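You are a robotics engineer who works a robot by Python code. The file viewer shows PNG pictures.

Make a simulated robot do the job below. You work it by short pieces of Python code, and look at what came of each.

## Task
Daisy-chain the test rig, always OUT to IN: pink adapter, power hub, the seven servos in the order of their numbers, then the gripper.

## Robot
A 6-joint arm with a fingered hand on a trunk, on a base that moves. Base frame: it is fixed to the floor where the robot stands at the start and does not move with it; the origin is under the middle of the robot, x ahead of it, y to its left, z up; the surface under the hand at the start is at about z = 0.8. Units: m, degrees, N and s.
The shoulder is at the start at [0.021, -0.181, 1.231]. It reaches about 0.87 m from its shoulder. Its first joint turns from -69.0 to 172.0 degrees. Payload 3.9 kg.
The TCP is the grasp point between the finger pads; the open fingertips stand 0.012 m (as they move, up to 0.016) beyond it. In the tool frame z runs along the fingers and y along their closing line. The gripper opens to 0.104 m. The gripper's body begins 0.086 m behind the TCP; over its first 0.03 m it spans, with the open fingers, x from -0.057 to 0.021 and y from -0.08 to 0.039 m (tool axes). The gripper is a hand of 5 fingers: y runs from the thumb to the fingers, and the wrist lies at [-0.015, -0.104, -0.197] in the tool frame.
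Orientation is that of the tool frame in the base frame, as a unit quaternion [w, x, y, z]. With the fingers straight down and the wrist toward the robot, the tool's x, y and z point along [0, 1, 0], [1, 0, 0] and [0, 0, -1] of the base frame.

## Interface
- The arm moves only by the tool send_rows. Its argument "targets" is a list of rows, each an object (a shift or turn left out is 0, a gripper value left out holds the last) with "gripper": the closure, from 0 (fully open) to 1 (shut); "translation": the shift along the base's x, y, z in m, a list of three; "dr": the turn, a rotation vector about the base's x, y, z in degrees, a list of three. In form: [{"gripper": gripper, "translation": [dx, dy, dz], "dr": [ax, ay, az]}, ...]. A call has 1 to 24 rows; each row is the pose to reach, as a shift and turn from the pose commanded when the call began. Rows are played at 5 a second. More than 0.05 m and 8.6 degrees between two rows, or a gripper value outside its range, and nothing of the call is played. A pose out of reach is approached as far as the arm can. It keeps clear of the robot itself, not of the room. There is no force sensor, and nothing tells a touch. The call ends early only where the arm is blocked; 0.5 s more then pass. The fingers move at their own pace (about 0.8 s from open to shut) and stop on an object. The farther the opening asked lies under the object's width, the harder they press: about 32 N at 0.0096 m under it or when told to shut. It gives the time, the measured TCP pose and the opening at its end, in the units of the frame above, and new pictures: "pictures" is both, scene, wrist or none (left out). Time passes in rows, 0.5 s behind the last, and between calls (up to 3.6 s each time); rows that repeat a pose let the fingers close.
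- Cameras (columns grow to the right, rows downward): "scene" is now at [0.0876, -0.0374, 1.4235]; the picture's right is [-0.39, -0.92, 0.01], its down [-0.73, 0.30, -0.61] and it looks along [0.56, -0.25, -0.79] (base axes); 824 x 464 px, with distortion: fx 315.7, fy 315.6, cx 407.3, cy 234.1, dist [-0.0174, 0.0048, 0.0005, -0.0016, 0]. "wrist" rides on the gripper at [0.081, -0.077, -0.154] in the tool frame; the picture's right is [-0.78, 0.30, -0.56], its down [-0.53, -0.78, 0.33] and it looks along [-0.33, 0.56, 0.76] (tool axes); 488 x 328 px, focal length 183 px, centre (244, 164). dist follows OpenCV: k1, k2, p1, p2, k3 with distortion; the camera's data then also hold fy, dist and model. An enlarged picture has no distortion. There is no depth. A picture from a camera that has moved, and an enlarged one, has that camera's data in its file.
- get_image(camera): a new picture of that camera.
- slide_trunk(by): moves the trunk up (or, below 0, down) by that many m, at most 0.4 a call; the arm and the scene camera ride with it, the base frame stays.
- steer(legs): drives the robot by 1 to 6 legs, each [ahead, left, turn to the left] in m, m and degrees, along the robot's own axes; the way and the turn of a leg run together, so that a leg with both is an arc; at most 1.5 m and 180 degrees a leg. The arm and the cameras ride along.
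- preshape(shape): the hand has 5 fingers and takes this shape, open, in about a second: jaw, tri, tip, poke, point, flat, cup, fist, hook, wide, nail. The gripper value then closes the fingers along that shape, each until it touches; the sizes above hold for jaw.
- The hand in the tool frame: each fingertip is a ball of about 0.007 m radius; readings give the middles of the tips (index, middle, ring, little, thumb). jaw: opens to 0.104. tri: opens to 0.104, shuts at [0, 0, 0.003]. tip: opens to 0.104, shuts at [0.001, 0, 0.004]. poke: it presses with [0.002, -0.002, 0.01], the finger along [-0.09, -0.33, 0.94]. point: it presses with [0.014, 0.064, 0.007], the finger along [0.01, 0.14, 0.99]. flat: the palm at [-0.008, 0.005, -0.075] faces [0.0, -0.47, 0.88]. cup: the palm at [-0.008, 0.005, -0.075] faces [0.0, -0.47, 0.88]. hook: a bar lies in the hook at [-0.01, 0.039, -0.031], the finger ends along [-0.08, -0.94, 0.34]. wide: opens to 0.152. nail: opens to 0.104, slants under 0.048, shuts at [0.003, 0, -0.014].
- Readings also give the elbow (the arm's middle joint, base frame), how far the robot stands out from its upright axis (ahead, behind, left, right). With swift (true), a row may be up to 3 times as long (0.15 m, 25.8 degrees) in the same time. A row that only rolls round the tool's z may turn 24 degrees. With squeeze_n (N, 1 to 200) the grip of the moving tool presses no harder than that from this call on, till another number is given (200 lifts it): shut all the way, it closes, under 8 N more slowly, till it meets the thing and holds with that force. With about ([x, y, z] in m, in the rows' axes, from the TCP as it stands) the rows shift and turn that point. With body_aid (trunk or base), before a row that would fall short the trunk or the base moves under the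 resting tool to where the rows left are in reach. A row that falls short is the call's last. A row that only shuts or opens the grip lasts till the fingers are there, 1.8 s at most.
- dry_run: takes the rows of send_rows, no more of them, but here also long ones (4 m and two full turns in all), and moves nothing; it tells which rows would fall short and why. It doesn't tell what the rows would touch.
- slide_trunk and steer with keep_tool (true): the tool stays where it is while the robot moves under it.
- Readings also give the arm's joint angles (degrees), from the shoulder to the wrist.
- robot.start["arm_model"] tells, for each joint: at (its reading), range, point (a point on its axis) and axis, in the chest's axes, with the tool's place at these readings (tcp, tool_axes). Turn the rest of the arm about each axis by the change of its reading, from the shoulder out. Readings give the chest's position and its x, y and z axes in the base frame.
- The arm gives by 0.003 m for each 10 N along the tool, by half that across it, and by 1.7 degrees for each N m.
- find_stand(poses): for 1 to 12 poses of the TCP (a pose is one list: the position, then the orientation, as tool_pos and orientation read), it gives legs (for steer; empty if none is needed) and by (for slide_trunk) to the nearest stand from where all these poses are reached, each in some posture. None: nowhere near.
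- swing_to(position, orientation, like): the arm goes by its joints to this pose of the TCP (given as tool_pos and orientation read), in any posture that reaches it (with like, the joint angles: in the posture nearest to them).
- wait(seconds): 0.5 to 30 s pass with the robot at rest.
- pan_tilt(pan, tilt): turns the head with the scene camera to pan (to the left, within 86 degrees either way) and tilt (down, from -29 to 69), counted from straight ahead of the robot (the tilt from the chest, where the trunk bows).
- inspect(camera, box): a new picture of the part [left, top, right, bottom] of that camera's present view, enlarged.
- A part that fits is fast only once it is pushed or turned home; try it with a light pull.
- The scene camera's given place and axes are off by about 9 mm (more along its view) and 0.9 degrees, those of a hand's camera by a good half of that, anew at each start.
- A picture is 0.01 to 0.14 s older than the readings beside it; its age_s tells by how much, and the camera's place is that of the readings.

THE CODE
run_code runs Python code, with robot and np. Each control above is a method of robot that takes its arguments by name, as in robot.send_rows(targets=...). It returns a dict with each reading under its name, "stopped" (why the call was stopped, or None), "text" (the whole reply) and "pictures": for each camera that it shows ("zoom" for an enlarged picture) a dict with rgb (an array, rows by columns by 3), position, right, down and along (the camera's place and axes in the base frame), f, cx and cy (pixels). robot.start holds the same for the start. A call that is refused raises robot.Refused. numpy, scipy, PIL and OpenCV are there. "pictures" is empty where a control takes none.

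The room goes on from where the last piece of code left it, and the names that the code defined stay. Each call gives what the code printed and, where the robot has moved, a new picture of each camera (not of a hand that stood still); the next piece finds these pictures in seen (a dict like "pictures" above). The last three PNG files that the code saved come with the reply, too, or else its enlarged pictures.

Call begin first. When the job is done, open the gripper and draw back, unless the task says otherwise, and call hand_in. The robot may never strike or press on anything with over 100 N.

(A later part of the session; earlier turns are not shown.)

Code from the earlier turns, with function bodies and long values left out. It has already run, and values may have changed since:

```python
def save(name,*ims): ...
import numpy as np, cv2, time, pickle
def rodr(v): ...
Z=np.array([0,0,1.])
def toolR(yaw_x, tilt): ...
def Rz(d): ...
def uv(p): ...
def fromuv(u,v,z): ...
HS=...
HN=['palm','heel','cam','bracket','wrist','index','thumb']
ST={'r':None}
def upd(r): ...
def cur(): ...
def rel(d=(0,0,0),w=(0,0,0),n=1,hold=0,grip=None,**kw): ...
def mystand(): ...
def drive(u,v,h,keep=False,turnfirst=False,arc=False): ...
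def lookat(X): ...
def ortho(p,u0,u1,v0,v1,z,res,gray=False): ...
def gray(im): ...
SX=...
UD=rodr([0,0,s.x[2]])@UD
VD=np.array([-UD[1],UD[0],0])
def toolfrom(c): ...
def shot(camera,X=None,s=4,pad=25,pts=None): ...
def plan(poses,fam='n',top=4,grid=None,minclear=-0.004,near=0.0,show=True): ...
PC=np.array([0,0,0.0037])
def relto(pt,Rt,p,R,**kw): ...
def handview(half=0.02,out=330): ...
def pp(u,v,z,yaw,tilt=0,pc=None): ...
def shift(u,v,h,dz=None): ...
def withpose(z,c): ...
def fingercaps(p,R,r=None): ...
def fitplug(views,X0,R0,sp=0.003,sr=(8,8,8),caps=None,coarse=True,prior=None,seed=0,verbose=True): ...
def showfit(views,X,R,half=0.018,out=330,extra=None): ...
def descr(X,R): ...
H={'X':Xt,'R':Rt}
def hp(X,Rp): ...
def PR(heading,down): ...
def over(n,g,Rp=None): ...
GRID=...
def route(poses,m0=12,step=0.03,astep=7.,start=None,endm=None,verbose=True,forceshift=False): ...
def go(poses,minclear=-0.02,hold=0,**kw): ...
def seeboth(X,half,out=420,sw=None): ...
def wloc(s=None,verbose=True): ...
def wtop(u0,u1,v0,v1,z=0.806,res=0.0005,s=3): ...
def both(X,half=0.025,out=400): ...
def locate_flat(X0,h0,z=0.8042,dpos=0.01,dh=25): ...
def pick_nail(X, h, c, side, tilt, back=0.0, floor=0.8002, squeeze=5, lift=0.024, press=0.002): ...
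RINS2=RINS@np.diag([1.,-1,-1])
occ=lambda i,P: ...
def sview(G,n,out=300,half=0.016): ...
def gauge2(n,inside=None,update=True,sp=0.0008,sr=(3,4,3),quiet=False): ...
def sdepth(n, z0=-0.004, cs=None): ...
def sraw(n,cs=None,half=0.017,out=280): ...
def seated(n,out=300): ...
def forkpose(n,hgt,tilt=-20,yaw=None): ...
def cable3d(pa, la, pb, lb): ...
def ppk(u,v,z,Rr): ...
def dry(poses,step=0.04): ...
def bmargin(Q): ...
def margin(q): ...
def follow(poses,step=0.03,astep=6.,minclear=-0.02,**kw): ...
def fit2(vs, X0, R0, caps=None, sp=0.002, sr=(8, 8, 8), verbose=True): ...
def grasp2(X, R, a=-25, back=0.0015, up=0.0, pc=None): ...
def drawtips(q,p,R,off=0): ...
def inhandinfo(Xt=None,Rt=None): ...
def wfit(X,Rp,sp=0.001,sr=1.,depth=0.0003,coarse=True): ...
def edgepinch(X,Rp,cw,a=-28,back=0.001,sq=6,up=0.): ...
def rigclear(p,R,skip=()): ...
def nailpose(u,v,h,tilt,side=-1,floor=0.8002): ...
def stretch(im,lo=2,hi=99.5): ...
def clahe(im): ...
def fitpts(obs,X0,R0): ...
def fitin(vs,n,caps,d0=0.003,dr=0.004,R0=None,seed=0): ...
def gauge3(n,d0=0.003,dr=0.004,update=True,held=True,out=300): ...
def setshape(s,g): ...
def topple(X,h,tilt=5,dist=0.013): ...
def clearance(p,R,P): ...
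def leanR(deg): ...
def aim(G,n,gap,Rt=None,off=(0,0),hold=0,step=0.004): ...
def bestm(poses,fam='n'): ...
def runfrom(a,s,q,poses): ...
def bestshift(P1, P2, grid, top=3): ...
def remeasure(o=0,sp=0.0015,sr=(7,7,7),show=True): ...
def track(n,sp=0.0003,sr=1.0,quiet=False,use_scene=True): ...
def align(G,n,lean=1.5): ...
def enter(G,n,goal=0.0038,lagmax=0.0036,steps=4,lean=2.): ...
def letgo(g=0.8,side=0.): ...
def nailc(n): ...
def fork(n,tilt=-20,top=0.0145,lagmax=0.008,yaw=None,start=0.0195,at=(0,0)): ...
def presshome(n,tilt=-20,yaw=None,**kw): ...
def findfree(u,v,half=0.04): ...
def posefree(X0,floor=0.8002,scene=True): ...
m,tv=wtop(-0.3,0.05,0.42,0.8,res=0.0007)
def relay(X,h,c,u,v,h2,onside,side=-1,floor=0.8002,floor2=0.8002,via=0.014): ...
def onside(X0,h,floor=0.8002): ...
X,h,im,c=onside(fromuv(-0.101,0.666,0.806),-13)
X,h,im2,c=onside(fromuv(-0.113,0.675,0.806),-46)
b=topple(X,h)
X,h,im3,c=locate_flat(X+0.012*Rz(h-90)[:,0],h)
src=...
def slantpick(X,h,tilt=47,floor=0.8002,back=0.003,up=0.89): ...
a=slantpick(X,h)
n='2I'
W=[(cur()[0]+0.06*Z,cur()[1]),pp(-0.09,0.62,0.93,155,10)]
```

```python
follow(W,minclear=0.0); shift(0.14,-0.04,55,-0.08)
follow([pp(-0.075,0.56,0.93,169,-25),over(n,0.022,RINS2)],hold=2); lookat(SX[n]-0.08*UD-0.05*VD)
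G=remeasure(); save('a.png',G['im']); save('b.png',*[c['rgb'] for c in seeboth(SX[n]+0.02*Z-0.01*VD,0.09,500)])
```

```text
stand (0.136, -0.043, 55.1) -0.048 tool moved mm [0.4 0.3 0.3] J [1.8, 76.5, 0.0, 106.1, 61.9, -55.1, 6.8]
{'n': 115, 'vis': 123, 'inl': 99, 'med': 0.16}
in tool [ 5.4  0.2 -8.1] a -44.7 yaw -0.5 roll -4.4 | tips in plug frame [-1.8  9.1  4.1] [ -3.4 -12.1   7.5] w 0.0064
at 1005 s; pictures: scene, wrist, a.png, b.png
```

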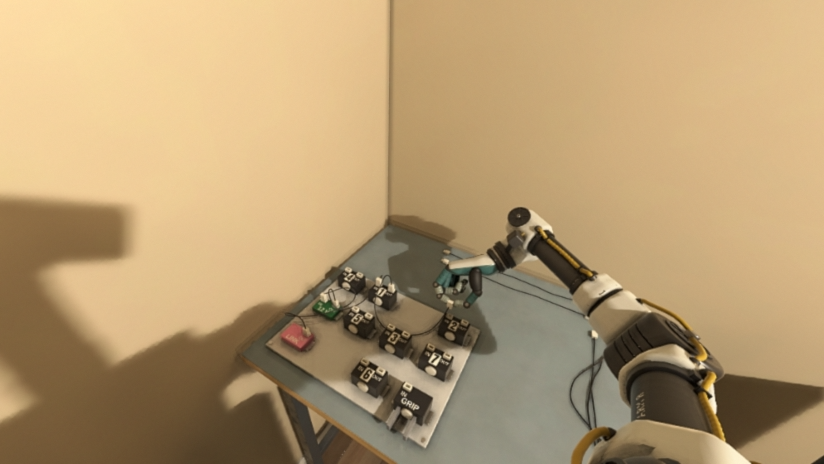

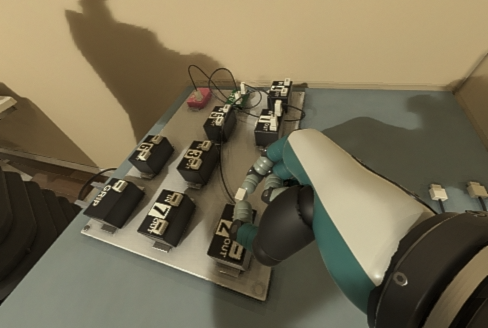

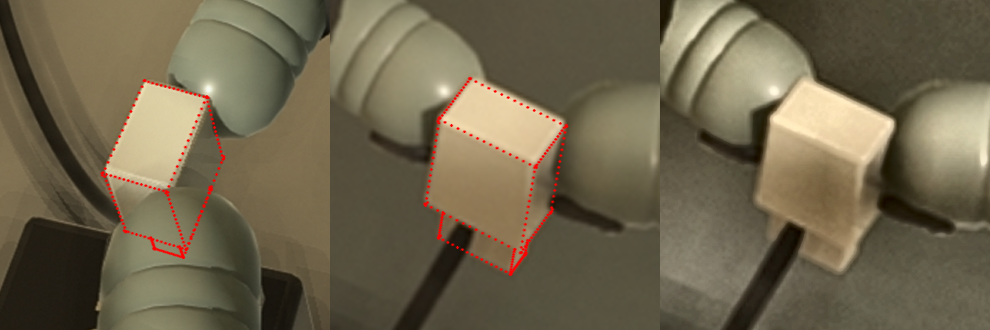

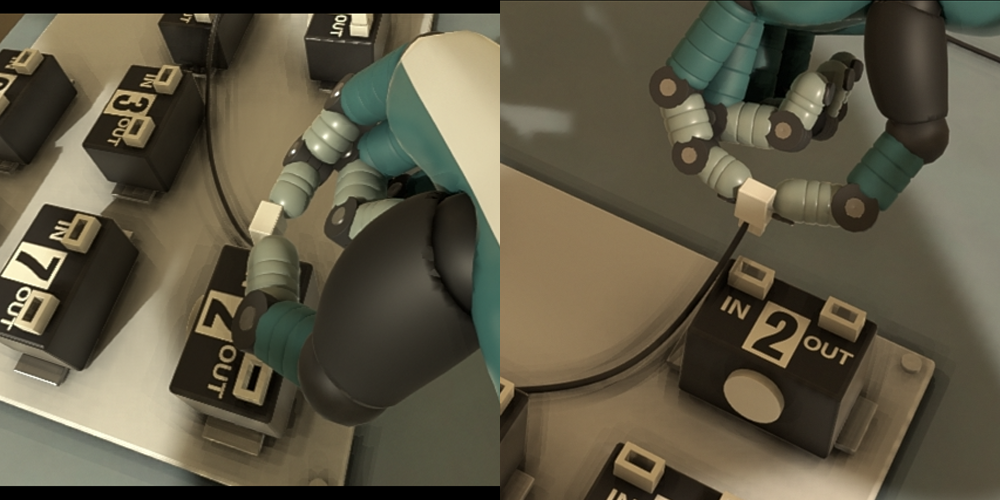

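```python
aim(G,n,0.016,leanR(1.5),off=(-0.018,0.0),step=0.008); rel(-0.010*Z,n=2); rel(0.018*UD,n=3,hold=1)
G=gauge2(n,sp=0.0006,sr=(3,3,3)); inhandinfo(); save('a.png',G['im'],clahe(sview(G,n,330,0.03)))
```

```text
2I nose [0.83 0.02 6.57] rot [ 1.   0.1 -1.4] loc [12, 27] q 0.78 w 0.0064
in tool [ 5.5  0.2 -8.2] a -44.3 yaw -0.6 roll -5.5 | tips in plug frame [-1.7  9.2  4. ] [ -3.3 -11.9   7.8] w 0.0064
at 1008 s; pictures: scene, wrist, a.png
```

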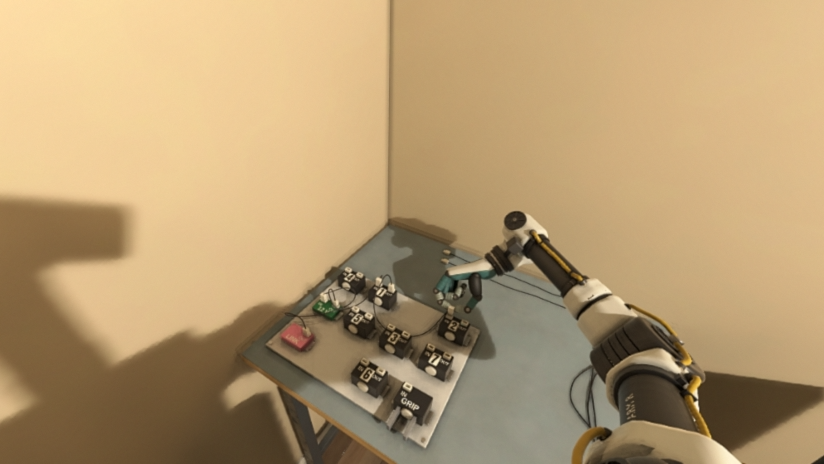

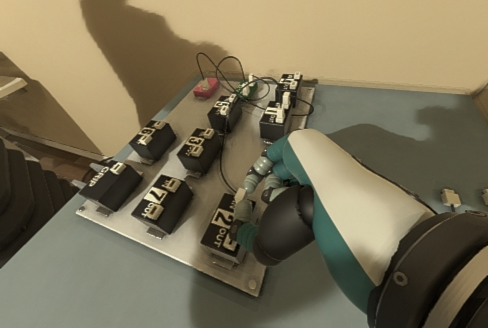

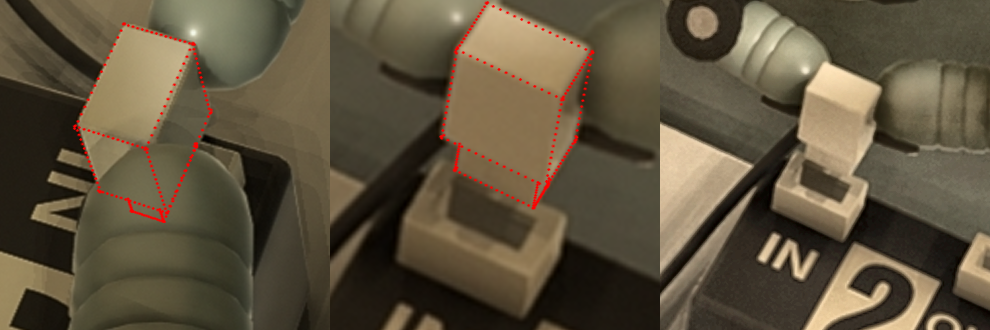

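```python
src='''
def enter(G,n,goal=0.0038,lagmax=0.0036,steps=4):
    ims=[sview(G,n,260)]; assert np.abs(G['e'][:2]).max()<0.00045
    Xn=G['R'].T@(G['X']-G['p']); pc=lambda G:G['p']+G['R']@Xn
    dz=G['e'][2]+0.0014; z0=pc(G)[2]; d=-G['e'][0]*UD-G['e'][1]*VD; ref=pc(G)+d
    upd(robot.send_rows(targets=[{'translation':(d-k*dz*Z).tolist()} for k in (0.15,0.55,1.0)]))
    G=track(n,sp=0.0005,sr=1.5); H['lag']=dz-(z0-pc(G)[2]); print('   lag %.1f'%(H['lag']*1000),np.round(uv(pc(G)-ref)*1000,1)); ims.append(sview(G,n,260))
    for k in range(steps):
        z0=pc(G)[2]; dz=0.0015; d=np.clip(0.7*uv(ref-pc(G)),-0.0007,0.0007)
        rel(d[0]*UD+d[1]*VD-dz*Z,n=2)
        G=gauge3(n,d0=max(G['d'],0)+0.001,dr=0.003) if G['d']>0.0008 else track(n,sp=0.0005,sr=2)
        H['lag']+=dz-(z0-pc(G)[2]); print('   lag %.1f'%(H['lag']*1000),np.round(uv(pc(G)-ref)*1000,1)); ims.append(sview(G,n,260))
        if G['d']<0.0006: print('AT RIM'); break
        if G['d']>goal or H['lag']>lagmax or np.abs(G['w']).max()>7: break
    G['seq']=np.concatenate([clahe(i) for i in ims[-6:]],1); return G
'''
open('lib35.py','w').write(src); exec(src)
G=align(G,n); G=enter(G,n); inhandinfo(); save('a.png',G['seq']); save('b.png',G['im'])
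```

```text
2I nose [-1.19  0.16  2.91] rot [ 1.9 -0.3 -0.1] loc [12, 27] q 0.71 slip [-0.1 -0.   0. ] [-0.  -0.2 -0.1]
2I nose [0.65 0.48 0.92] rot [ 1.7 -0.3 -0.3] loc [12, 27] q 0.81 slip [-0.1 -0.   0. ] [0.1 0.1 0. ]
2I nose [0.86 0.4  1.05] rot [ 2.   0.  -0.6] loc [12, 27] q 0.74 slip [-0.2 -0.   0. ] [ 0.4 -0.3  0.4]
2I nose [ 0.3  -0.41  1.05] rot [ 2.5 -0.1 -0.8] loc [12, 27] q 0.65 slip [ 0.3  0.1 -0. ] [ 0.3 -0.5 -0.1]
2I nose [ 0.21 -0.43  1.05] rot [ 2.6 -0.  -0.7] loc [12, 27] q 0.70 slip [ 0. -0.  0.] [-0.1 -0.   0.1]
2I nose [0.14 0.23 1.37] rot [ 2.8 -0.1 -0.7] loc [12, 27] q 0.75 slip [-0.2 -0.   0.1] [-0.  -0.3 -0.1]
2I nose [-0.31  0.46 -0.17] rot [ 2.  -0.1 -1.3] loc [12, 27] q 0.72 slip [-0.3  0.  -0.1] [0.6 0.8 0. ]
   lag 0.9 [-0.3  0.7 -1.8]
2I nose [-0.37  0.4  -0.8 ] rot [ 0.8  0.2 -0.7] loc [13, 27] q 0.79 slip [-0.7 -0.1  0.1] [-0.6  1.2  0.3]
   lag 1.1 [-0.4  0.9 -3.1]
2I nose [-0.35  0.03 -0.91] rot [ 1.6  0.5 -0.4] loc [12, 27] q 0.75 slip [-0.1  0.  -0.2] [-0.3 -0.7  0.3]
   lag 2.4 [-0.2  0.5 -3.3]
2I depth 1.8 rot [ 1.7 -0.3  0.2] q 0.78 w 0.0064 pinch [ 1.3  5.2 12.4]
   lag 2.9 [-0.2  0.4 -4.4]
2I depth 2.9 rot [ 1.7 -1.   0.3] q 0.81 w 0.0072 pinch [ 1.4  5.3 10.6]
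   lag 2.4 [-0.3  0.1 -6.4]
in tool [  6.9   0.2 -10.2] a -44.2 yaw -1.4 roll -5.0 | tips in plug frame [0.1 8.5 4.2] [ -0.7 -12.1   7.2] w 0.0072
at 1015 s; pictures: scene, wrist, a.png, b.png
```

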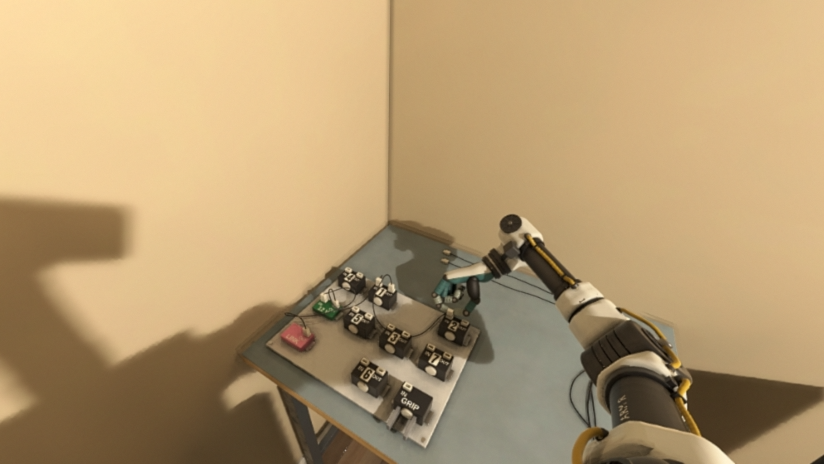

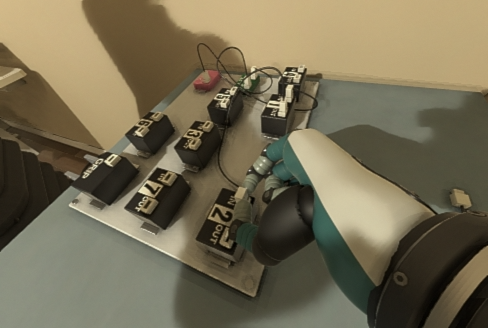

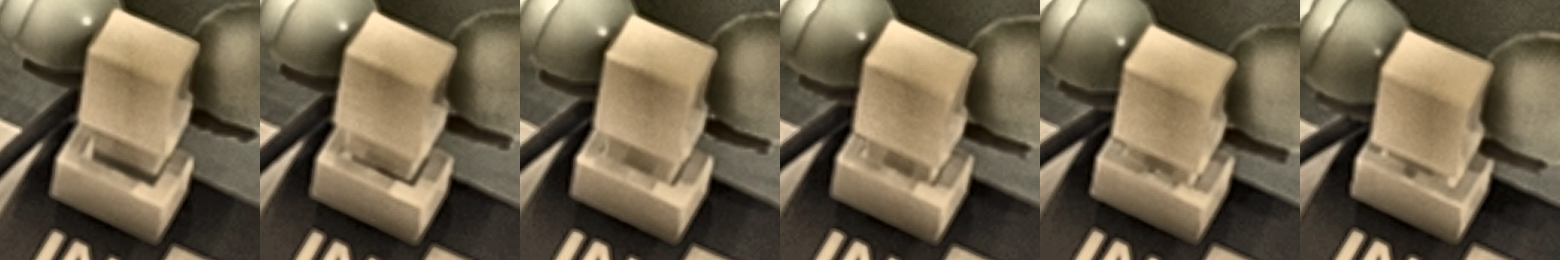

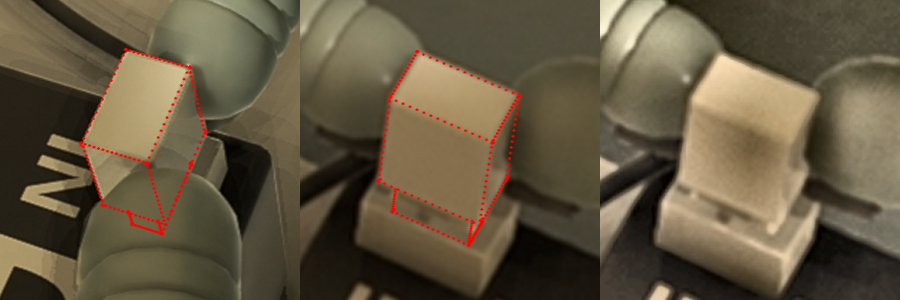

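```python
z0=G['p'][2]; rel(-0.0015*Z,n=2); G=gauge3(n,d0=0.0036,dr=0.003); H['lag']+=0.0015-(z0-G['p'][2])
letgo(0.8); G=gauge3(n,d0=0.0035,held=False); save('a.png',G['im'])
if G['d']>0.002 and G['q']>0.5:
    pt,Rt=forkpose(n,0.055,-15); follow([(pt+0.014*VD,Rt)]); save('b.png',presshome(n,-15,lagmax=0.009))
```

```text
2I depth 3.2 rot [ 4.8 -2.   0.5] q 0.75 w 0.0074 pinch [1.4 4.6 9.8]
2I depth 3.2 rot [ 5.2 -0.3 -0.3] q 0.86 w 0.0212 pinch [-0.6 18.5 39.7]
Traceback (most recent call last):
  File "code214", line 4, in <module>
    pt,Rt=forkpose(n,0.055,-15); follow([(pt+0.014*VD,Rt)]); save('b.png',presshome(n,-15,lagmax=0.009))
                                 ~~~~~~^^^^^^^^^^^^^^^^^^^^
RuntimeError: {'ok': False, 'at': 4, 'n': 5, 'q': array([-10.,  94.,   0., 100., 119., -44., -23.]), 'e': np.float64(0.02052164558208111)}
at 1019 s; pictures: scene, wrist, a.png
```

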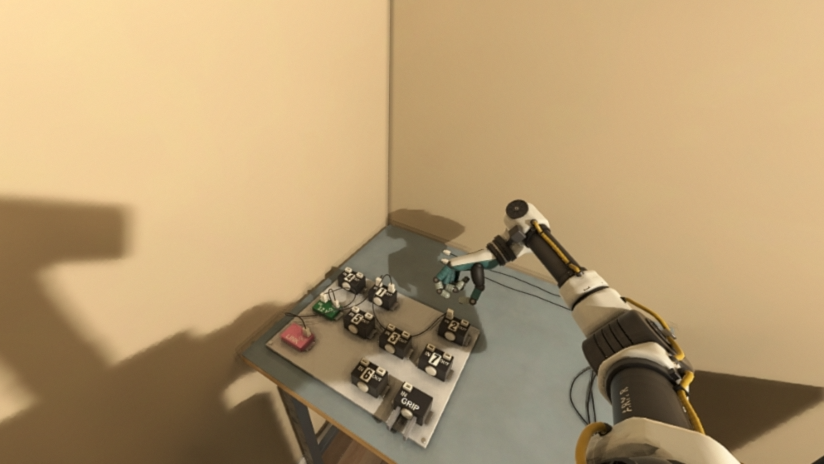

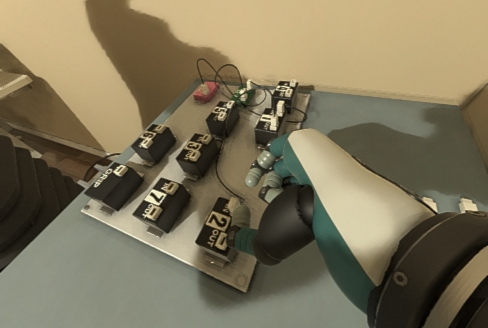

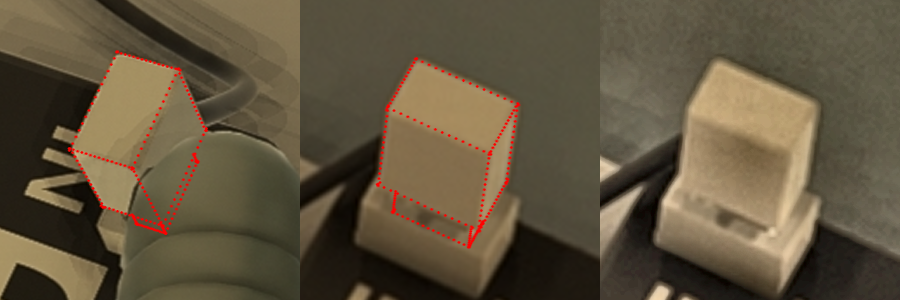

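```python
src='''
def dofork(n,tilt=-15,shape=False,**kw):
    pt,Rt=forkpose(n,0.07 if shape else 0.055,tilt); p,R=cur()
    go([(p+0.012*Z,R),(pt+0.016*VD,Rt)],tail=[forkpose(n,0.005,tilt)],m0=14,endm=22)
    if shape: setshape('nail',0.78)
    lookat(SX[n]*0.6+0.4*fromuv(-0.18,0.42,0.84))
    return presshome(n,tilt,**dict(dict(lagmax=0.009),**kw))
'''
open('lib36.py','w').write(src); exec(src)
save('b.png',dofork(n,at=(0,-0.001)))
```

```text
route [('move', 0, 3, 15), ('shift', (0.16, -0.04, 50.0, -0.08)), ('move', 3, 6, 38)] end q [17, 60, 0, 102, 86, -74, -14] (0.027, 'thumb-2O')
stand (0.161, -0.036, 50.0) -0.078 tool moved mm [-0.1  2.8  0.8] J [32.9, 54.7, 0.0, 84.6, 97.1, -94.2, -15.1]
fork [-1.2 -1.9 20. ] 0.0037
    [ 1.3 -0.3 18.8] lag 0.7 0.0037
    [ 0.3 -0.2 17.5] lag 1.5 0.0039
    [-0.1 -0.2 17.2] lag 3.2 0.0041
    [-0.9  0.7 16.7] lag 4.6 0.0044
    [ 0.1  1.4 14.1] lag 4.1 0.0044
    [ 0.7 -0.3 14.2] lag 6.2 0.0042
    [ 0.3 -0.3 14.8] lag 8.8 0.0044
    [ 0.3 -0.1 14.6] lag 10.6 0.0044
2I depth 5.6 rot [ 0.9  0.8 -0. ] q 0.69 w 0.0234 pinch [ 0.3 20.9 52.9]
at 1039 s; pictures: scene, wrist, b.png
```

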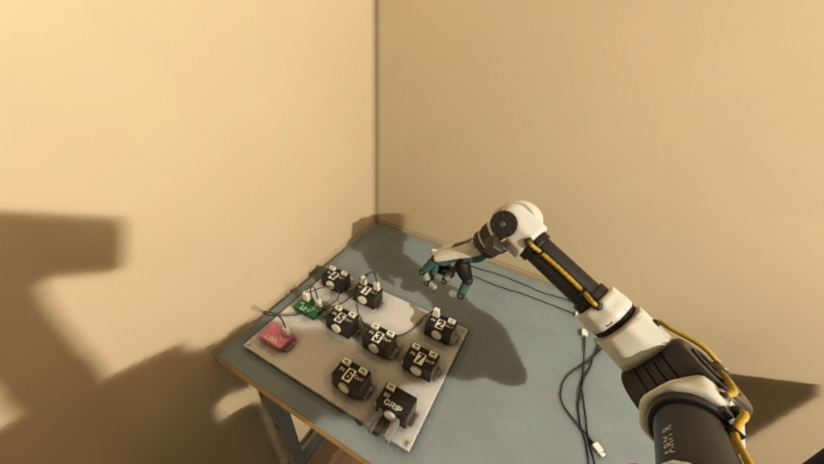

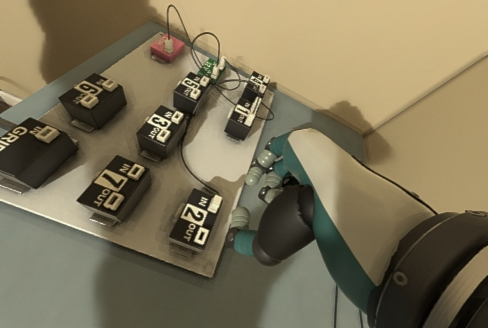

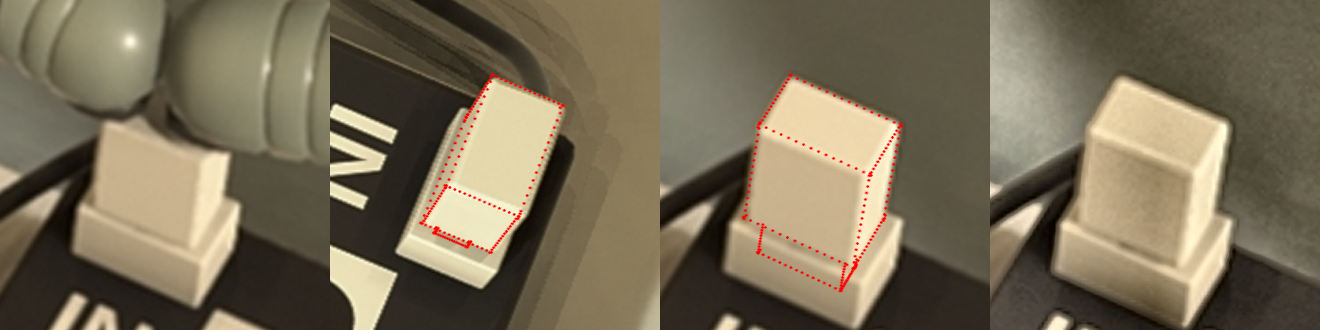

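```python
def rot_seq(u,v,z,y0,y1,t0,t1,pc=PC,k=4): return [pp(u,v,z,y0+(y1-y0)*i/k,t0+(t1-t0)*i/k,pc) for i in range(1,k+1)]
for u in (0.38,0.3):
  for yaw in (-11,10):
    print('front',u,yaw); rt=route([pp(0.1,0.45,0.98,150,0,PC),pp(0.25,0.35,0.92,100,10,PC),pp(0.3,0.3,0.9,50,25,PC),pp(u,0.25,0.86,yaw,37,PC),pp(u,0.215,0.792,yaw,37,PC)],m0=12)
print('nail at the right edge')
for yaw in (225,240,259):
    rt=route([pp(0.1,0.45,0.98,169,0),pp(0.38,0.33,0.86,169,0),pp(0.39,0.31,0.85,(169+yaw)/2,-8),pp(0.44,0.26,0.80,yaw,-15)],m0=12)
```

```text
front 0.38 -11
NO ROUTE beyond 30 of 35 uv [0.3619 0.263  0.8719] [('move', 0, np.int64(1), 99), ('shift', (0.24, -0.08, 40.0, 0.1)), ('move', np.int64(1), np.int64(11), 12), ('shift', (0.24, -0.28, 20.0, 0.1)), ('move', np.int64(11), np.int64(25), 13), ('shift', (0.24, -0.28, 10.0, 0.1)), ('move', np.int64(25), np.int64(28), 99), ('shift', (0.24, -0.28, 10.0, 0.1))]
front 0.38 10
route [('move', 0, 1, 99), ('shift', (0.24, -0.08, 40.0, 0.1)), ('move', 1, 9, 12), ('shift', (0.24, -0.28, 20.0, 0.1)), ('move', 9, 25, 13), ('shift', (0.24, -0.28, 10.0, 0.1)), ('move', 25, 28, 99), ('shift', (0.24, -0.28, 10.0, 0.1)), ('move', 28, 32, 14)] end q [43, -3, 0, 17, -38, -97, 88] (0.015, 'thumb-table')
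front 0.3 -11
NO ROUTE beyond 28 of 35 uv [0.2994 0.2738 0.8809] [('move', 0, np.int64(1), 99), ('shift', (0.24, -0.08, 40.0, 0.1)), ('move', np.int64(1), np.int64(9), 12), ('shift', (0.24, -0.28, 20.0, 0.1)), ('move', np.int64(9), np.int64(25), 13), ('shift', (0.32, -0.28, 20.0, 0.1))]
front 0.3 10
NO ROUTE beyond 28 of 32 uv [0.2991 0.2602 0.8697] [('move', 0, np.int64(1), 99), ('shift', (0.24, -0.08, 40.0, 0.1)), ('move', np.int64(1), np.int64(9), 12), ('shift', (0.24, -0.28, 20.0, 0.1)), ('move', np.int64(9), np.int64(23), 13), ('shift', (0.24, -0.28, 20.0, 0.1)), ('move', np.int64(23), np.int64(26), 99), ('shift', (0.24, -0.28, 10.0, 0.1))]
nail at the right edge
NO ROUTE beyond 15 of 28 uv [0.3036 0.3654 0.8782] [('move', 0, np.int64(1), 99), ('shift', (0.16, -0.04, 20.0, 0.1))]
NO ROUTE beyond 15 of 30 uv [0.3036 0.3654 0.8782] [('move', 0, np.int64(1), 99), ('shift', (0.16, -0.04, 20.0, 0.1))]
NO ROUTE beyond 15 of 32 uv [0.3036 0.3654 0.8782] [('move', 0, np.int64(1), 99), ('shift', (0.16, -0.04, 20.0, 0.1))]
at 1039 s; pictures: none, as the robot has not moved
```

```python
for yaw,t in ((215,0),(230,0),(230,-15),(245,-15)):
    print(yaw,t); _=plan([pp(0.38,0.326,0.87,169,3),pp(0.38,0.326,0.808,169,3),pp(0.39,0.31,0.85,(169+yaw)/2,t/2),pp(0.437,0.255,0.80,yaw,t)],top=2,minclear=0.0)
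print('tip'); 
for yaw in (35,50,65): print(yaw); _=plan([pp(0.42,0.27,0.86,yaw,37,PC),pp(0.437,0.25,0.792,yaw,37,PC)],top=2,minclear=0.0)
```

```text
215 0
feasible 159
230 0
feasible 88
230 -15
feasible 35
245 -15
feasible 14
tip
35
feasible 91
   (20, (0.24, -0.28, 10.0, 0.1), [[30, 0, 0, 50, -49, -94, 55], [28, 1, 0, 41, -48, -86, 63]], (0.015, 'thumb-table'))
   (20, (0.0, -0.04, 0.0, 0.1), [[-17, 20, 0, 104, -30, -94, 47], [-19, 19, 0, 93, -32, -83, 54]], (0.015, 'thumb-table'))
50
feasible 146
   (32, (0.0, -0.04, 0.0, 0.1), [[-25, 22, 0, 110, -30, -83, 41], [-26, 20, 0, 97, -34, -71, 49]], (0.015, 'thumb-table'))
   (27, (0.04, -0.04, 0.0, 0.1), [[-22, 13, 0, 110, -38, -83, 36], [-25, 13, 0, 98, -40, -72, 46]], (0.015, 'thumb-table'))
65
feasible 190
   (31, (0.0, -0.04, -10.0, 0.1), [[-21, 15, 0, 109, -32, -65, 19], [-23, 15, 0, 96, -37, -53, 29]], (0.018, 'thumb-table'))
   (30, (0.0, -0.04, 0.0, 0.1), [[-33, 27, 0, 113, -29, -70, 38], [-34, 24, 0, 100, -35, -58, 46]], (0.018, 'thumb-table'))
at 1039 s; pictures: none, as the robot has not moved
```

```python
for yaw,t in ((215,-10),(230,-15)):
    print(yaw,t); _=plan([pp(0.38,0.326,0.87,169,3),pp(0.38,0.326,0.808,169,3),pp(0.39,0.31,0.85,(169+yaw)/2,t/2),pp(0.437,0.255,0.80,yaw,t)],top=4,minclear=-0.2)
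    print([ (n_,np.round(uv(pp(0.38,0.326,0.808,169,3)[0]+toolR(169,3)@h[:3]),3).tolist()) for n_,h in zip(HN,HS)][:5])
```

```text
215 -10
feasible 94
   (26, (0.32, -0.24, 40.0, 0.1), [[-32, 74, 0, 97, 104, -30, -57], [-19, 55, 0, 86, 90, -43, -63], [-10, 58, 0, 81, 99, -70, -80], [-8, 49, 0, 75, 88, -88, -100]], (-0.03, 'wrist-chair'))
   (24, (0.32, -0.12, 30.0, 0.1), [[-31, 57, 0, 118, 67, -43, -37], [-24, 42, 0, 107, 65, -50, -50], [-17, 49, 0, 106, 83, -71, -67], [-16, 40, 0, 99, 76, -91, -88]], (-0.03, 'wrist-chair'))
   (24, (0.28, -0.16, 30.0, 0.1), [[-32, 68, 0, 110, 85, -35, -48], [-22, 50, 0, 99, 78, -47, -59], [-14, 54, 0, 96, 91, -72, -75], [-13, 45, 0, 90, 81, -91, -96]], (-0.03, 'wrist-chair'))
   (23, (0.28, -0.24, 40.0, 0.1), [[-43, 85, 0, 91, 137, -25, -83], [-25, 61, 0, 84, 103, -39, -72], [-16, 64, 0, 79, 108, -67, -87], [-12, 53, 0, 73, 93, -86, -105]], (-0.03, 'wrist-chair'))
[('palm', [0.38, 0.341, 0.889]), ('heel', [0.425, 0.338, 0.919]), ('cam', [0.463, 0.236, 0.952]), ('bracket', [0.455, 0.281, 0.951]), ('wrist', [0.484, 0.334, 0.991])]
230 -15
feasible 35
   (15, (0.32, -0.2, 40.0, 0.1), [[-48, 89, 0, 105, 120, -12, -63], [-29, 58, 0, 96, 87, -35, -56], [-14, 59, 0, 87, 99, -73, -81], [-8, 44, 0, 82, 78, -100, -102]], (-0.04, 'wrist-chair'))
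   (13, (0.28, -0.24, 40.0, 0.1), [[-43, 85, 0, 91, 137, -25, -83], [-25, 61, 0, 84, 103, -39, -72], [-8, 59, 0, 74, 101, -80, -90], [-3, 46, 0, 69, 77, -102, -112]], (-0.04, 'wrist-chair'))
   (10, (0.32, -0.24, 40.0, 0.1), [[-32, 74, 0, 97, 104, -30, -57], [-19, 55, 0, 86, 90, -43, -63], [-3, 54, 0, 76, 94, -82, -85], [2, 42, 0, 69, 73, -104, -109]], (-0.04, 'wrist-chair'))
   (10, (0.24, -0.16, 30.0, 0.1), [[-45, 85, 0, 106, 117, -19, -69], [-28, 57, 0, 97, 90, -41, -65], [-13, 57, 0, 91, 95, -79, -85], [-9, 42, 0, 85, 72, -105, -108]], (-0.04, 'wrist-chair'))
[('palm', [0.38, 0.341, 0.889]), ('heel', [0.425, 0.338, 0.919]), ('cam', [0.463, 0.236, 0.952]), ('bracket', [0.455, 0.281, 0.951]), ('wrist', [0.484, 0.334, 0.991])]
at 1039 s; pictures: none, as the robot has not moved
```

```python
go([pp(-0.03,0.54,0.96,165,0),pp(0.15,0.47,0.95,110,5),pp(0.27,0.46,0.90,45,5)],tail=[pp(0.28,0.44,0.808,35,5)],m0=14,hold=2)
lookat(fromuv(0.15,0.45,0.8))
m,tv=wtop(0.15,0.42,0.27,0.62,res=0.0005,s=3); save('a.png',tv,*[c['rgb'] for c in seeboth(fromuv(0.275,0.445,0.805),0.04,400)])
```

```text
route [('move', 0, 1, 99), ('shift', (0.08, -0.08, 20.0, 0.1)), ('move', 1, 21, 25)] end q [-5, 17, 0, 88, -21, -80, 78] (0.024, 'thumb-table')
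stand (0.082, -0.083, 20.0) 0.1 tool moved mm [-0.2 -2.7  0.2] J [53.5, 9.1, 0.0, 37.5, 42.8, -83.3, -63.4]
at 1055 s; pictures: scene, wrist, a.png
```

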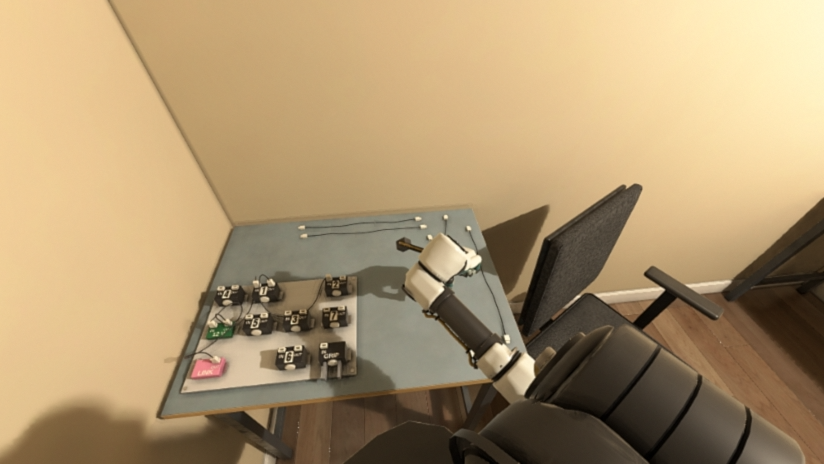

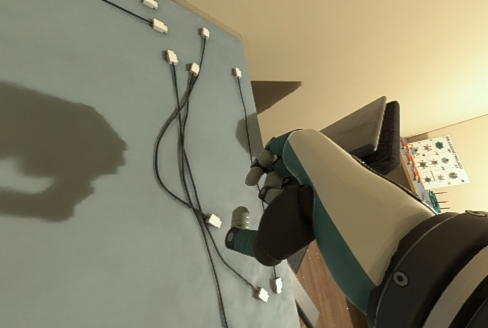

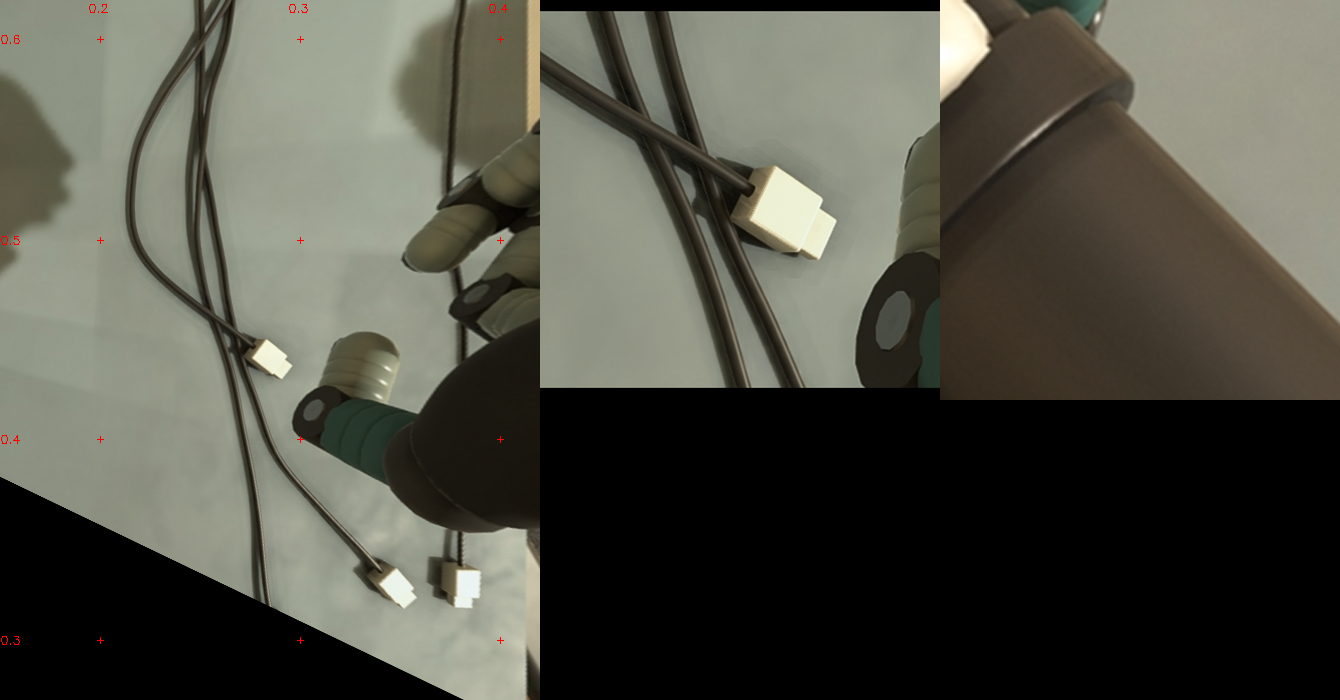

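```python
follow([pp(0.284,0.44,0.86,40,5)],hold=2)
X,h,im,c=locate_flat(fromuv(0.284,0.44,0.8042),-140); print(c['loc'])
a=pick_nail(X,h,c,-1,5,floor=0.8002+0.003,press=0.0,lift=0.04); save('a.png',im,a,handview(0.06,300))
```

```text
plug [283.1 441.9 804.2] heading -139.6 {'n': 85, 'vis': 97, 'inl': 71, 'med': 0.25}
None
down: read-target [ 2.1  1.8 -0.4]
width [0.0068] 0.0067 [0.0035, 0.0094, -0.013] [0.0033, -0.0127, -0.0155]
at 1061 s; pictures: scene, wrist, a.png
```

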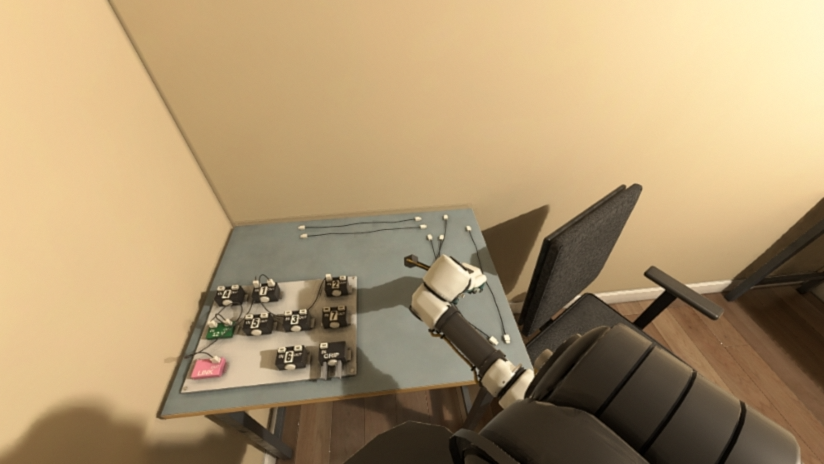

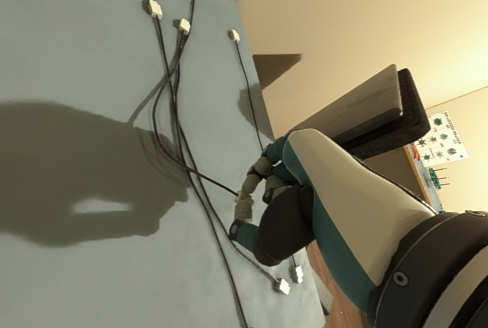

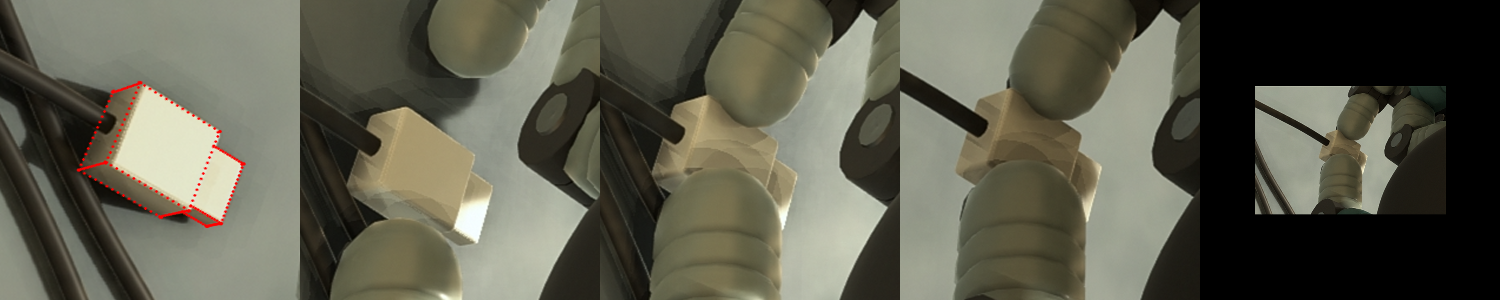

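```python
W=[pp(0.27,0.48,0.95,60,20),pp(0.28,0.6,1.1,95,45),pp(0.29,0.70,1.2,115,50),pp(0.28,0.70,1.225,115,50)]
W2=[pp(0.14,0.44,1.21,110,50),pp(0.13,0.42,1.17,105,50)]
rt=route(W+W2,m0=12)
```

```text
route [('move', 0, 21, 13), ('shift', (0.32, -0.28, 40.0, 0.1)), ('move', 21, 29, 27)] end q [52, 5, 0, 64, -49, -86, -6] (0.091, 'thumb-table')
at 1061 s; pictures: none, as the robot has not moved
```

```python
go(W,m0=12,hold=1); print(ST['r']['grip_width'],ST['r']['joint angles'])
a=seeboth(fromuv(0.27,0.66,0.85),0.14,450)
r=drive(0.2,-0.25,35,arc=True) if False else None
save('a.png',*[c['rgb'] for c in a])
```

```text
route [('move', 0, 17, 19)] end q [46, 33, 0, 82, -1, -77, -36] (0.091, 'thumb-table')
0.0067 [45.9, 32.7, 0.0, 82.8, -1.5, -77.7, -36.1]
at 1067 s; pictures: scene, wrist, a.png
```

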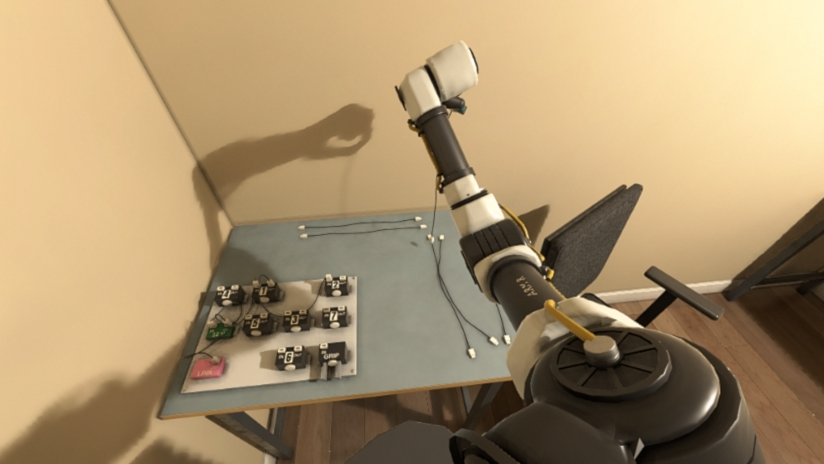

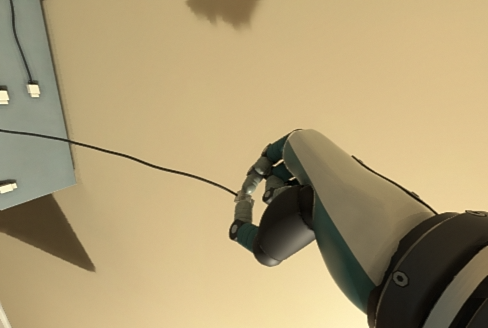

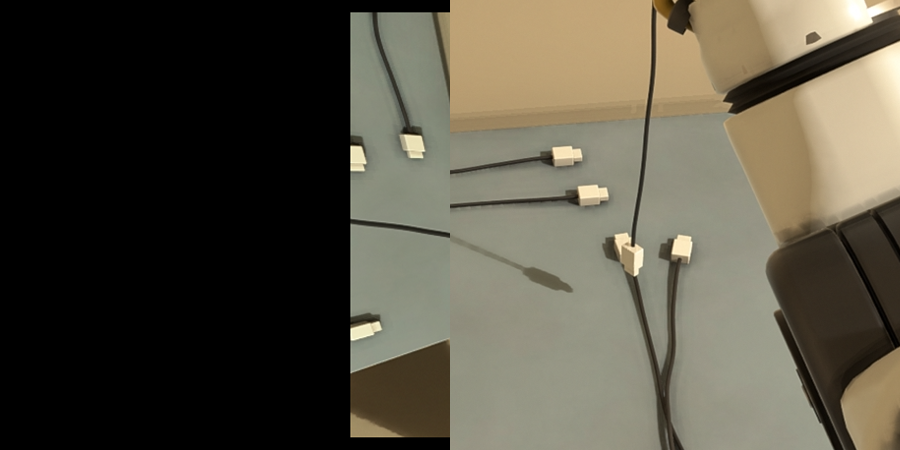

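```python
src='''
def stage(Wpre,v=0.267,h=-104,u=0.4415):
    pt,Rt=hp(fromuv(u,v,0.7965),PR(h,20))
    go(Wpre+[(pt+0.03*Z,Rt)],tail=[(pt,Rt)],m0=12,endm=18)
    follow([(pt,Rt)],step=0.008,hold=2,minclear=-0.02); rel(grip=0.76,hold=4); rel(0.04*Z,n=4)
    go([pp(0.405,v+0.01,0.88,h+180,35,PC)],tail=[pp(u,v,0.792,h+180,37,PC)],m0=12,endm=22); setshape('tip',0.76)
    follow([pp(0.405,v+0.012,0.84,h+180,37,PC)],hold=2); lookat(fromuv(0.2,0.35,0.8))
'''
open('lib37.py','w').write(src); exec(src)
H['X']=np.array([0.003,-0.0015,-0.0085]); H['R']=rodr([0,np.radians(-85),0])@np.array([[0,0,-1.],[0,1,0],[1,0,0]])
stage([pp(0.14,0.42,1.21,110,50),pp(0.13,0.39,1.17,105,50),pp(0.25,0.32,1.08,90,35),pp(0.39,0.28,0.92,80,10)])
Xe=fromuv(0.4415,0.267,0.793); vs,cr,cw=both(Xe,0.03,330); caps=fingercaps(*toolfrom(cw))
X,Rp,off,im=fit2(vs,Xe,PR(-106,25),caps,sp=0.0025,sr=(12,10,10)); save('a.png',im,*[c['rgb'] for c in cr])
```

```text
route [('move', 0, 7, 12), ('shift', (0.28, -0.28, 30.0, 0.1)), ('move', 7, 31, 16)] end q [-30, 41, 0, 94, 5, -31, 76] (0.029, 'thumb-table')
stand (0.278, -0.278, 30.2) 0.101 tool moved mm [ 2.8  1.7 -0.1] J [62.4, 9.1, 0.0, 53.0, -37.1, -72.4, -19.0]
route [('move', 0, 8, 27)] end q [-6, 15, 0, 81, -36, -74, 43] (0.015, 'thumb-table')
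loc [None, (27, 0.06)]
plug uv [440.2 267.  796.5] heading -97.2 pitchdown 18.5 roll 2.2 off [ 0.5 -3.   0. ] {'n': 150, 'vis': 160, 'inl': 139, 'med': 0.22}
at 1097 s; pictures: scene, wrist, a.png
```

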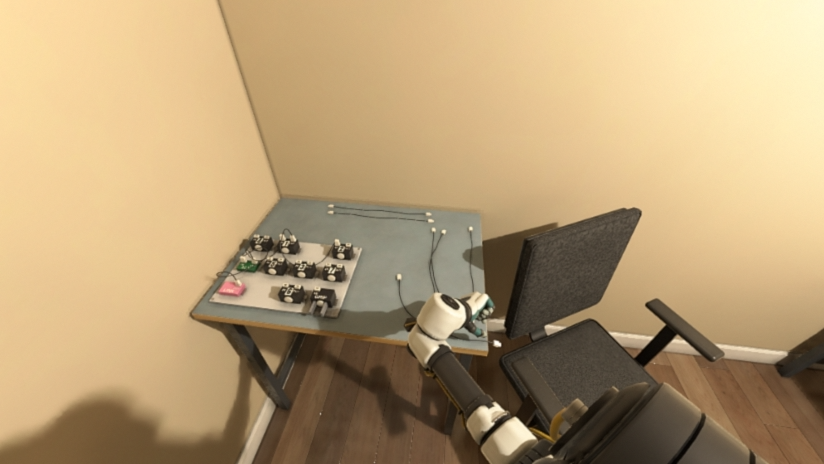

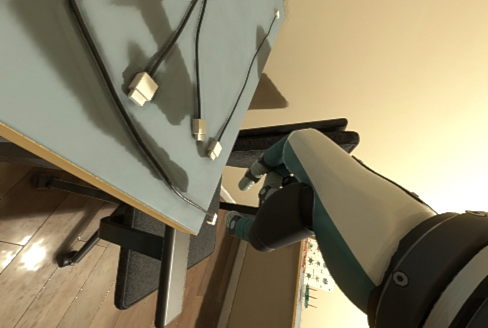

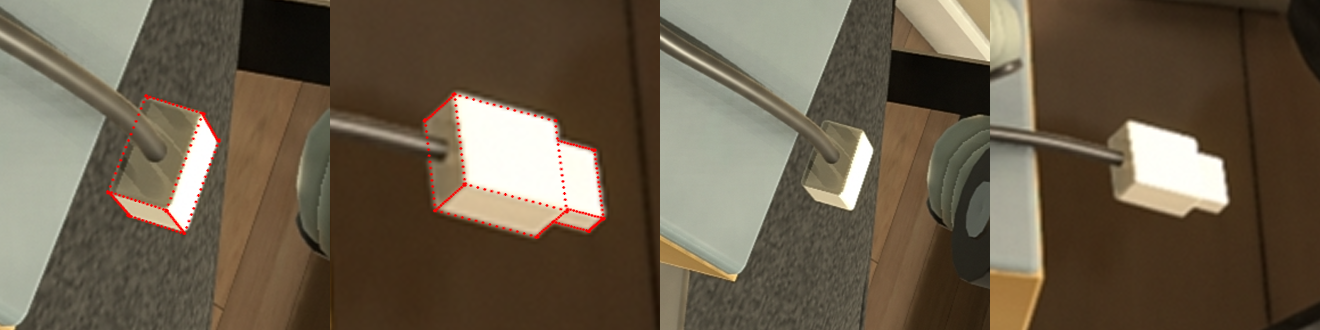

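```python
a=edgepinch(X,Rp,cw,-28,back=0.0,sq=5.5); n='2O'; save('a.png',a,handview())
H['X']=H['X']+0.001*H['R'][:,0]
W=[pp(0.36,0.28,0.94,85,35,PC),pp(0.22,0.36,1.05,115,25,PC),pp(0.12,0.47,1.05,140,10,PC)]
W2=[pp(0.0,0.53,0.97,169,-15,PC),over(n,0.02,RINS2)]
bestshift(W,W2+[over(n,-0.004,RINS2),forkpose(n,0.06,-15),forkpose(n,0.005,-15)],[g for g in GRID if g[3]<0.05 and g[0]<0.25],6)
```

```text
err [-1.7 -0.   0.1] [-0.6  0.   0.1] 28 80
err [ 0.2 -0.5 -0. ] [-0.5  0.1 -0.1] 39 76
width 0.0087 0.0087 [0.001, 0.0084, 0.004] [0.0005, -0.0148, 0.0037]
first 24 (0.24, -0.04, 40.0, 0.01) shift 5 after 11 end 26 [37, 20, 0, 72, 52, -89, -35]
first 24 (0.16, -0.08, 30.0, 0.01) shift 12 after 9 end 23 [46, 17, 0, 58, 51, -92, -48]
first 24 (0.16, -0.04, 30.0, 0.01) shift 3 after 8 end 20 [37, 16, 0, 74, 51, -95, -41]
first 24 (0.24, -0.12, 40.0, -0.08) shift 6 after 6 end 19 [57, 25, 0, 59, 54, -96, -38]
first 24 (0.24, -0.08, 40.0, 0.01) shift 12 after 2 end 28 [46, 21, 0, 57, 52, -87, -43]
first 24 (0.24, -0.08, 40.0, -0.08) shift 4 after 5 end 17 [49, 25, 0, 75, 57, -98, -30]
at 1103 s; pictures: scene, wrist, a.png
```

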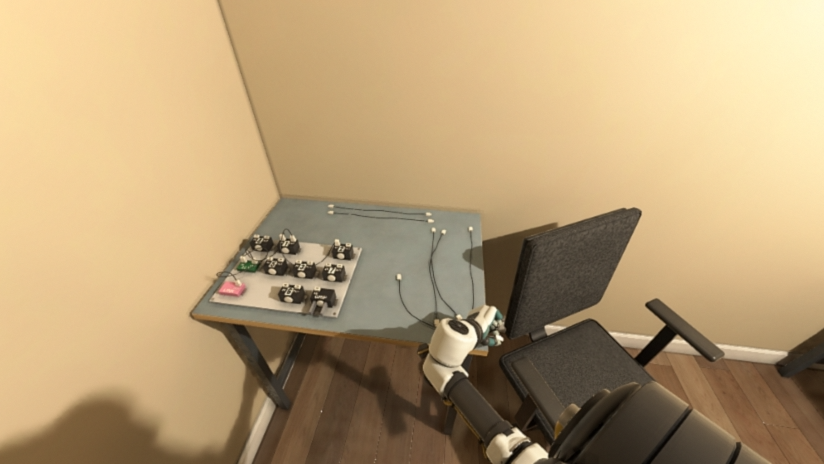

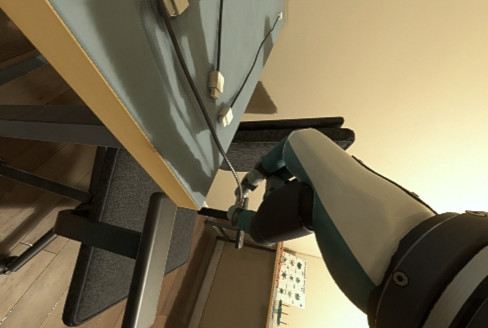

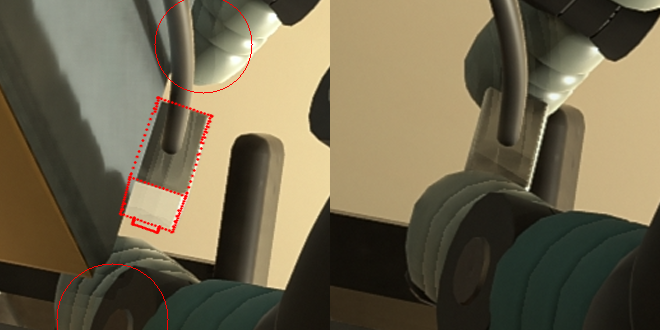

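```python
follow(W[:2],step=0.04,astep=8); r=drive(0.17,-0.09,33,arc=True); print(mystand(),uv(cur()[0]),r['grip_width'])
W1=[pp(0.03,0.55,1.0,150,-5,PC)]; W2=[pp(-0.01,0.53,0.95,169,-25,PC),over(n,0.02,RINS2)]
S=bestshift(W1,W2+[over(n,-0.004,RINS2),forkpose(n,0.06,-15),forkpose(n,0.005,-15)],[g for g in GRID if g[3]<0.05 and g[0]<0.25],6)
```

```text
(0.169, -0.094, 33.1) [0.0804 0.5406 1.0523] 0.0084
first 24 (0.24, -0.04, 50.0, 0.01) shift 28 after 24 end 34 [24, 37, 0, 83, 66, -81, -27]
first 24 (0.24, -0.08, 50.0, 0.01) shift 30 after 20 end 33 [32, 36, 0, 70, 66, -82, -34]
first 24 (0.16, -0.04, 40.0, 0.01) shift 29 after 16 end 28 [25, 32, 0, 85, 65, -87, -32]
first 24 (0.12, -0.08, 40.0, 0.01) shift 29 after 15 end 28 [27, 38, 0, 77, 71, -87, -39]
first 24 (0.2, -0.04, 40.0, 0.01) shift 24 after 14 end 26 [31, 26, 0, 79, 58, -89, -33]
first 24 (0.24, -0.08, 50.0, -0.08) shift 27 after 14 end 27 [35, 45, 0, 85, 73, -88, -22]
at 1109 s; pictures: scene, wrist
```

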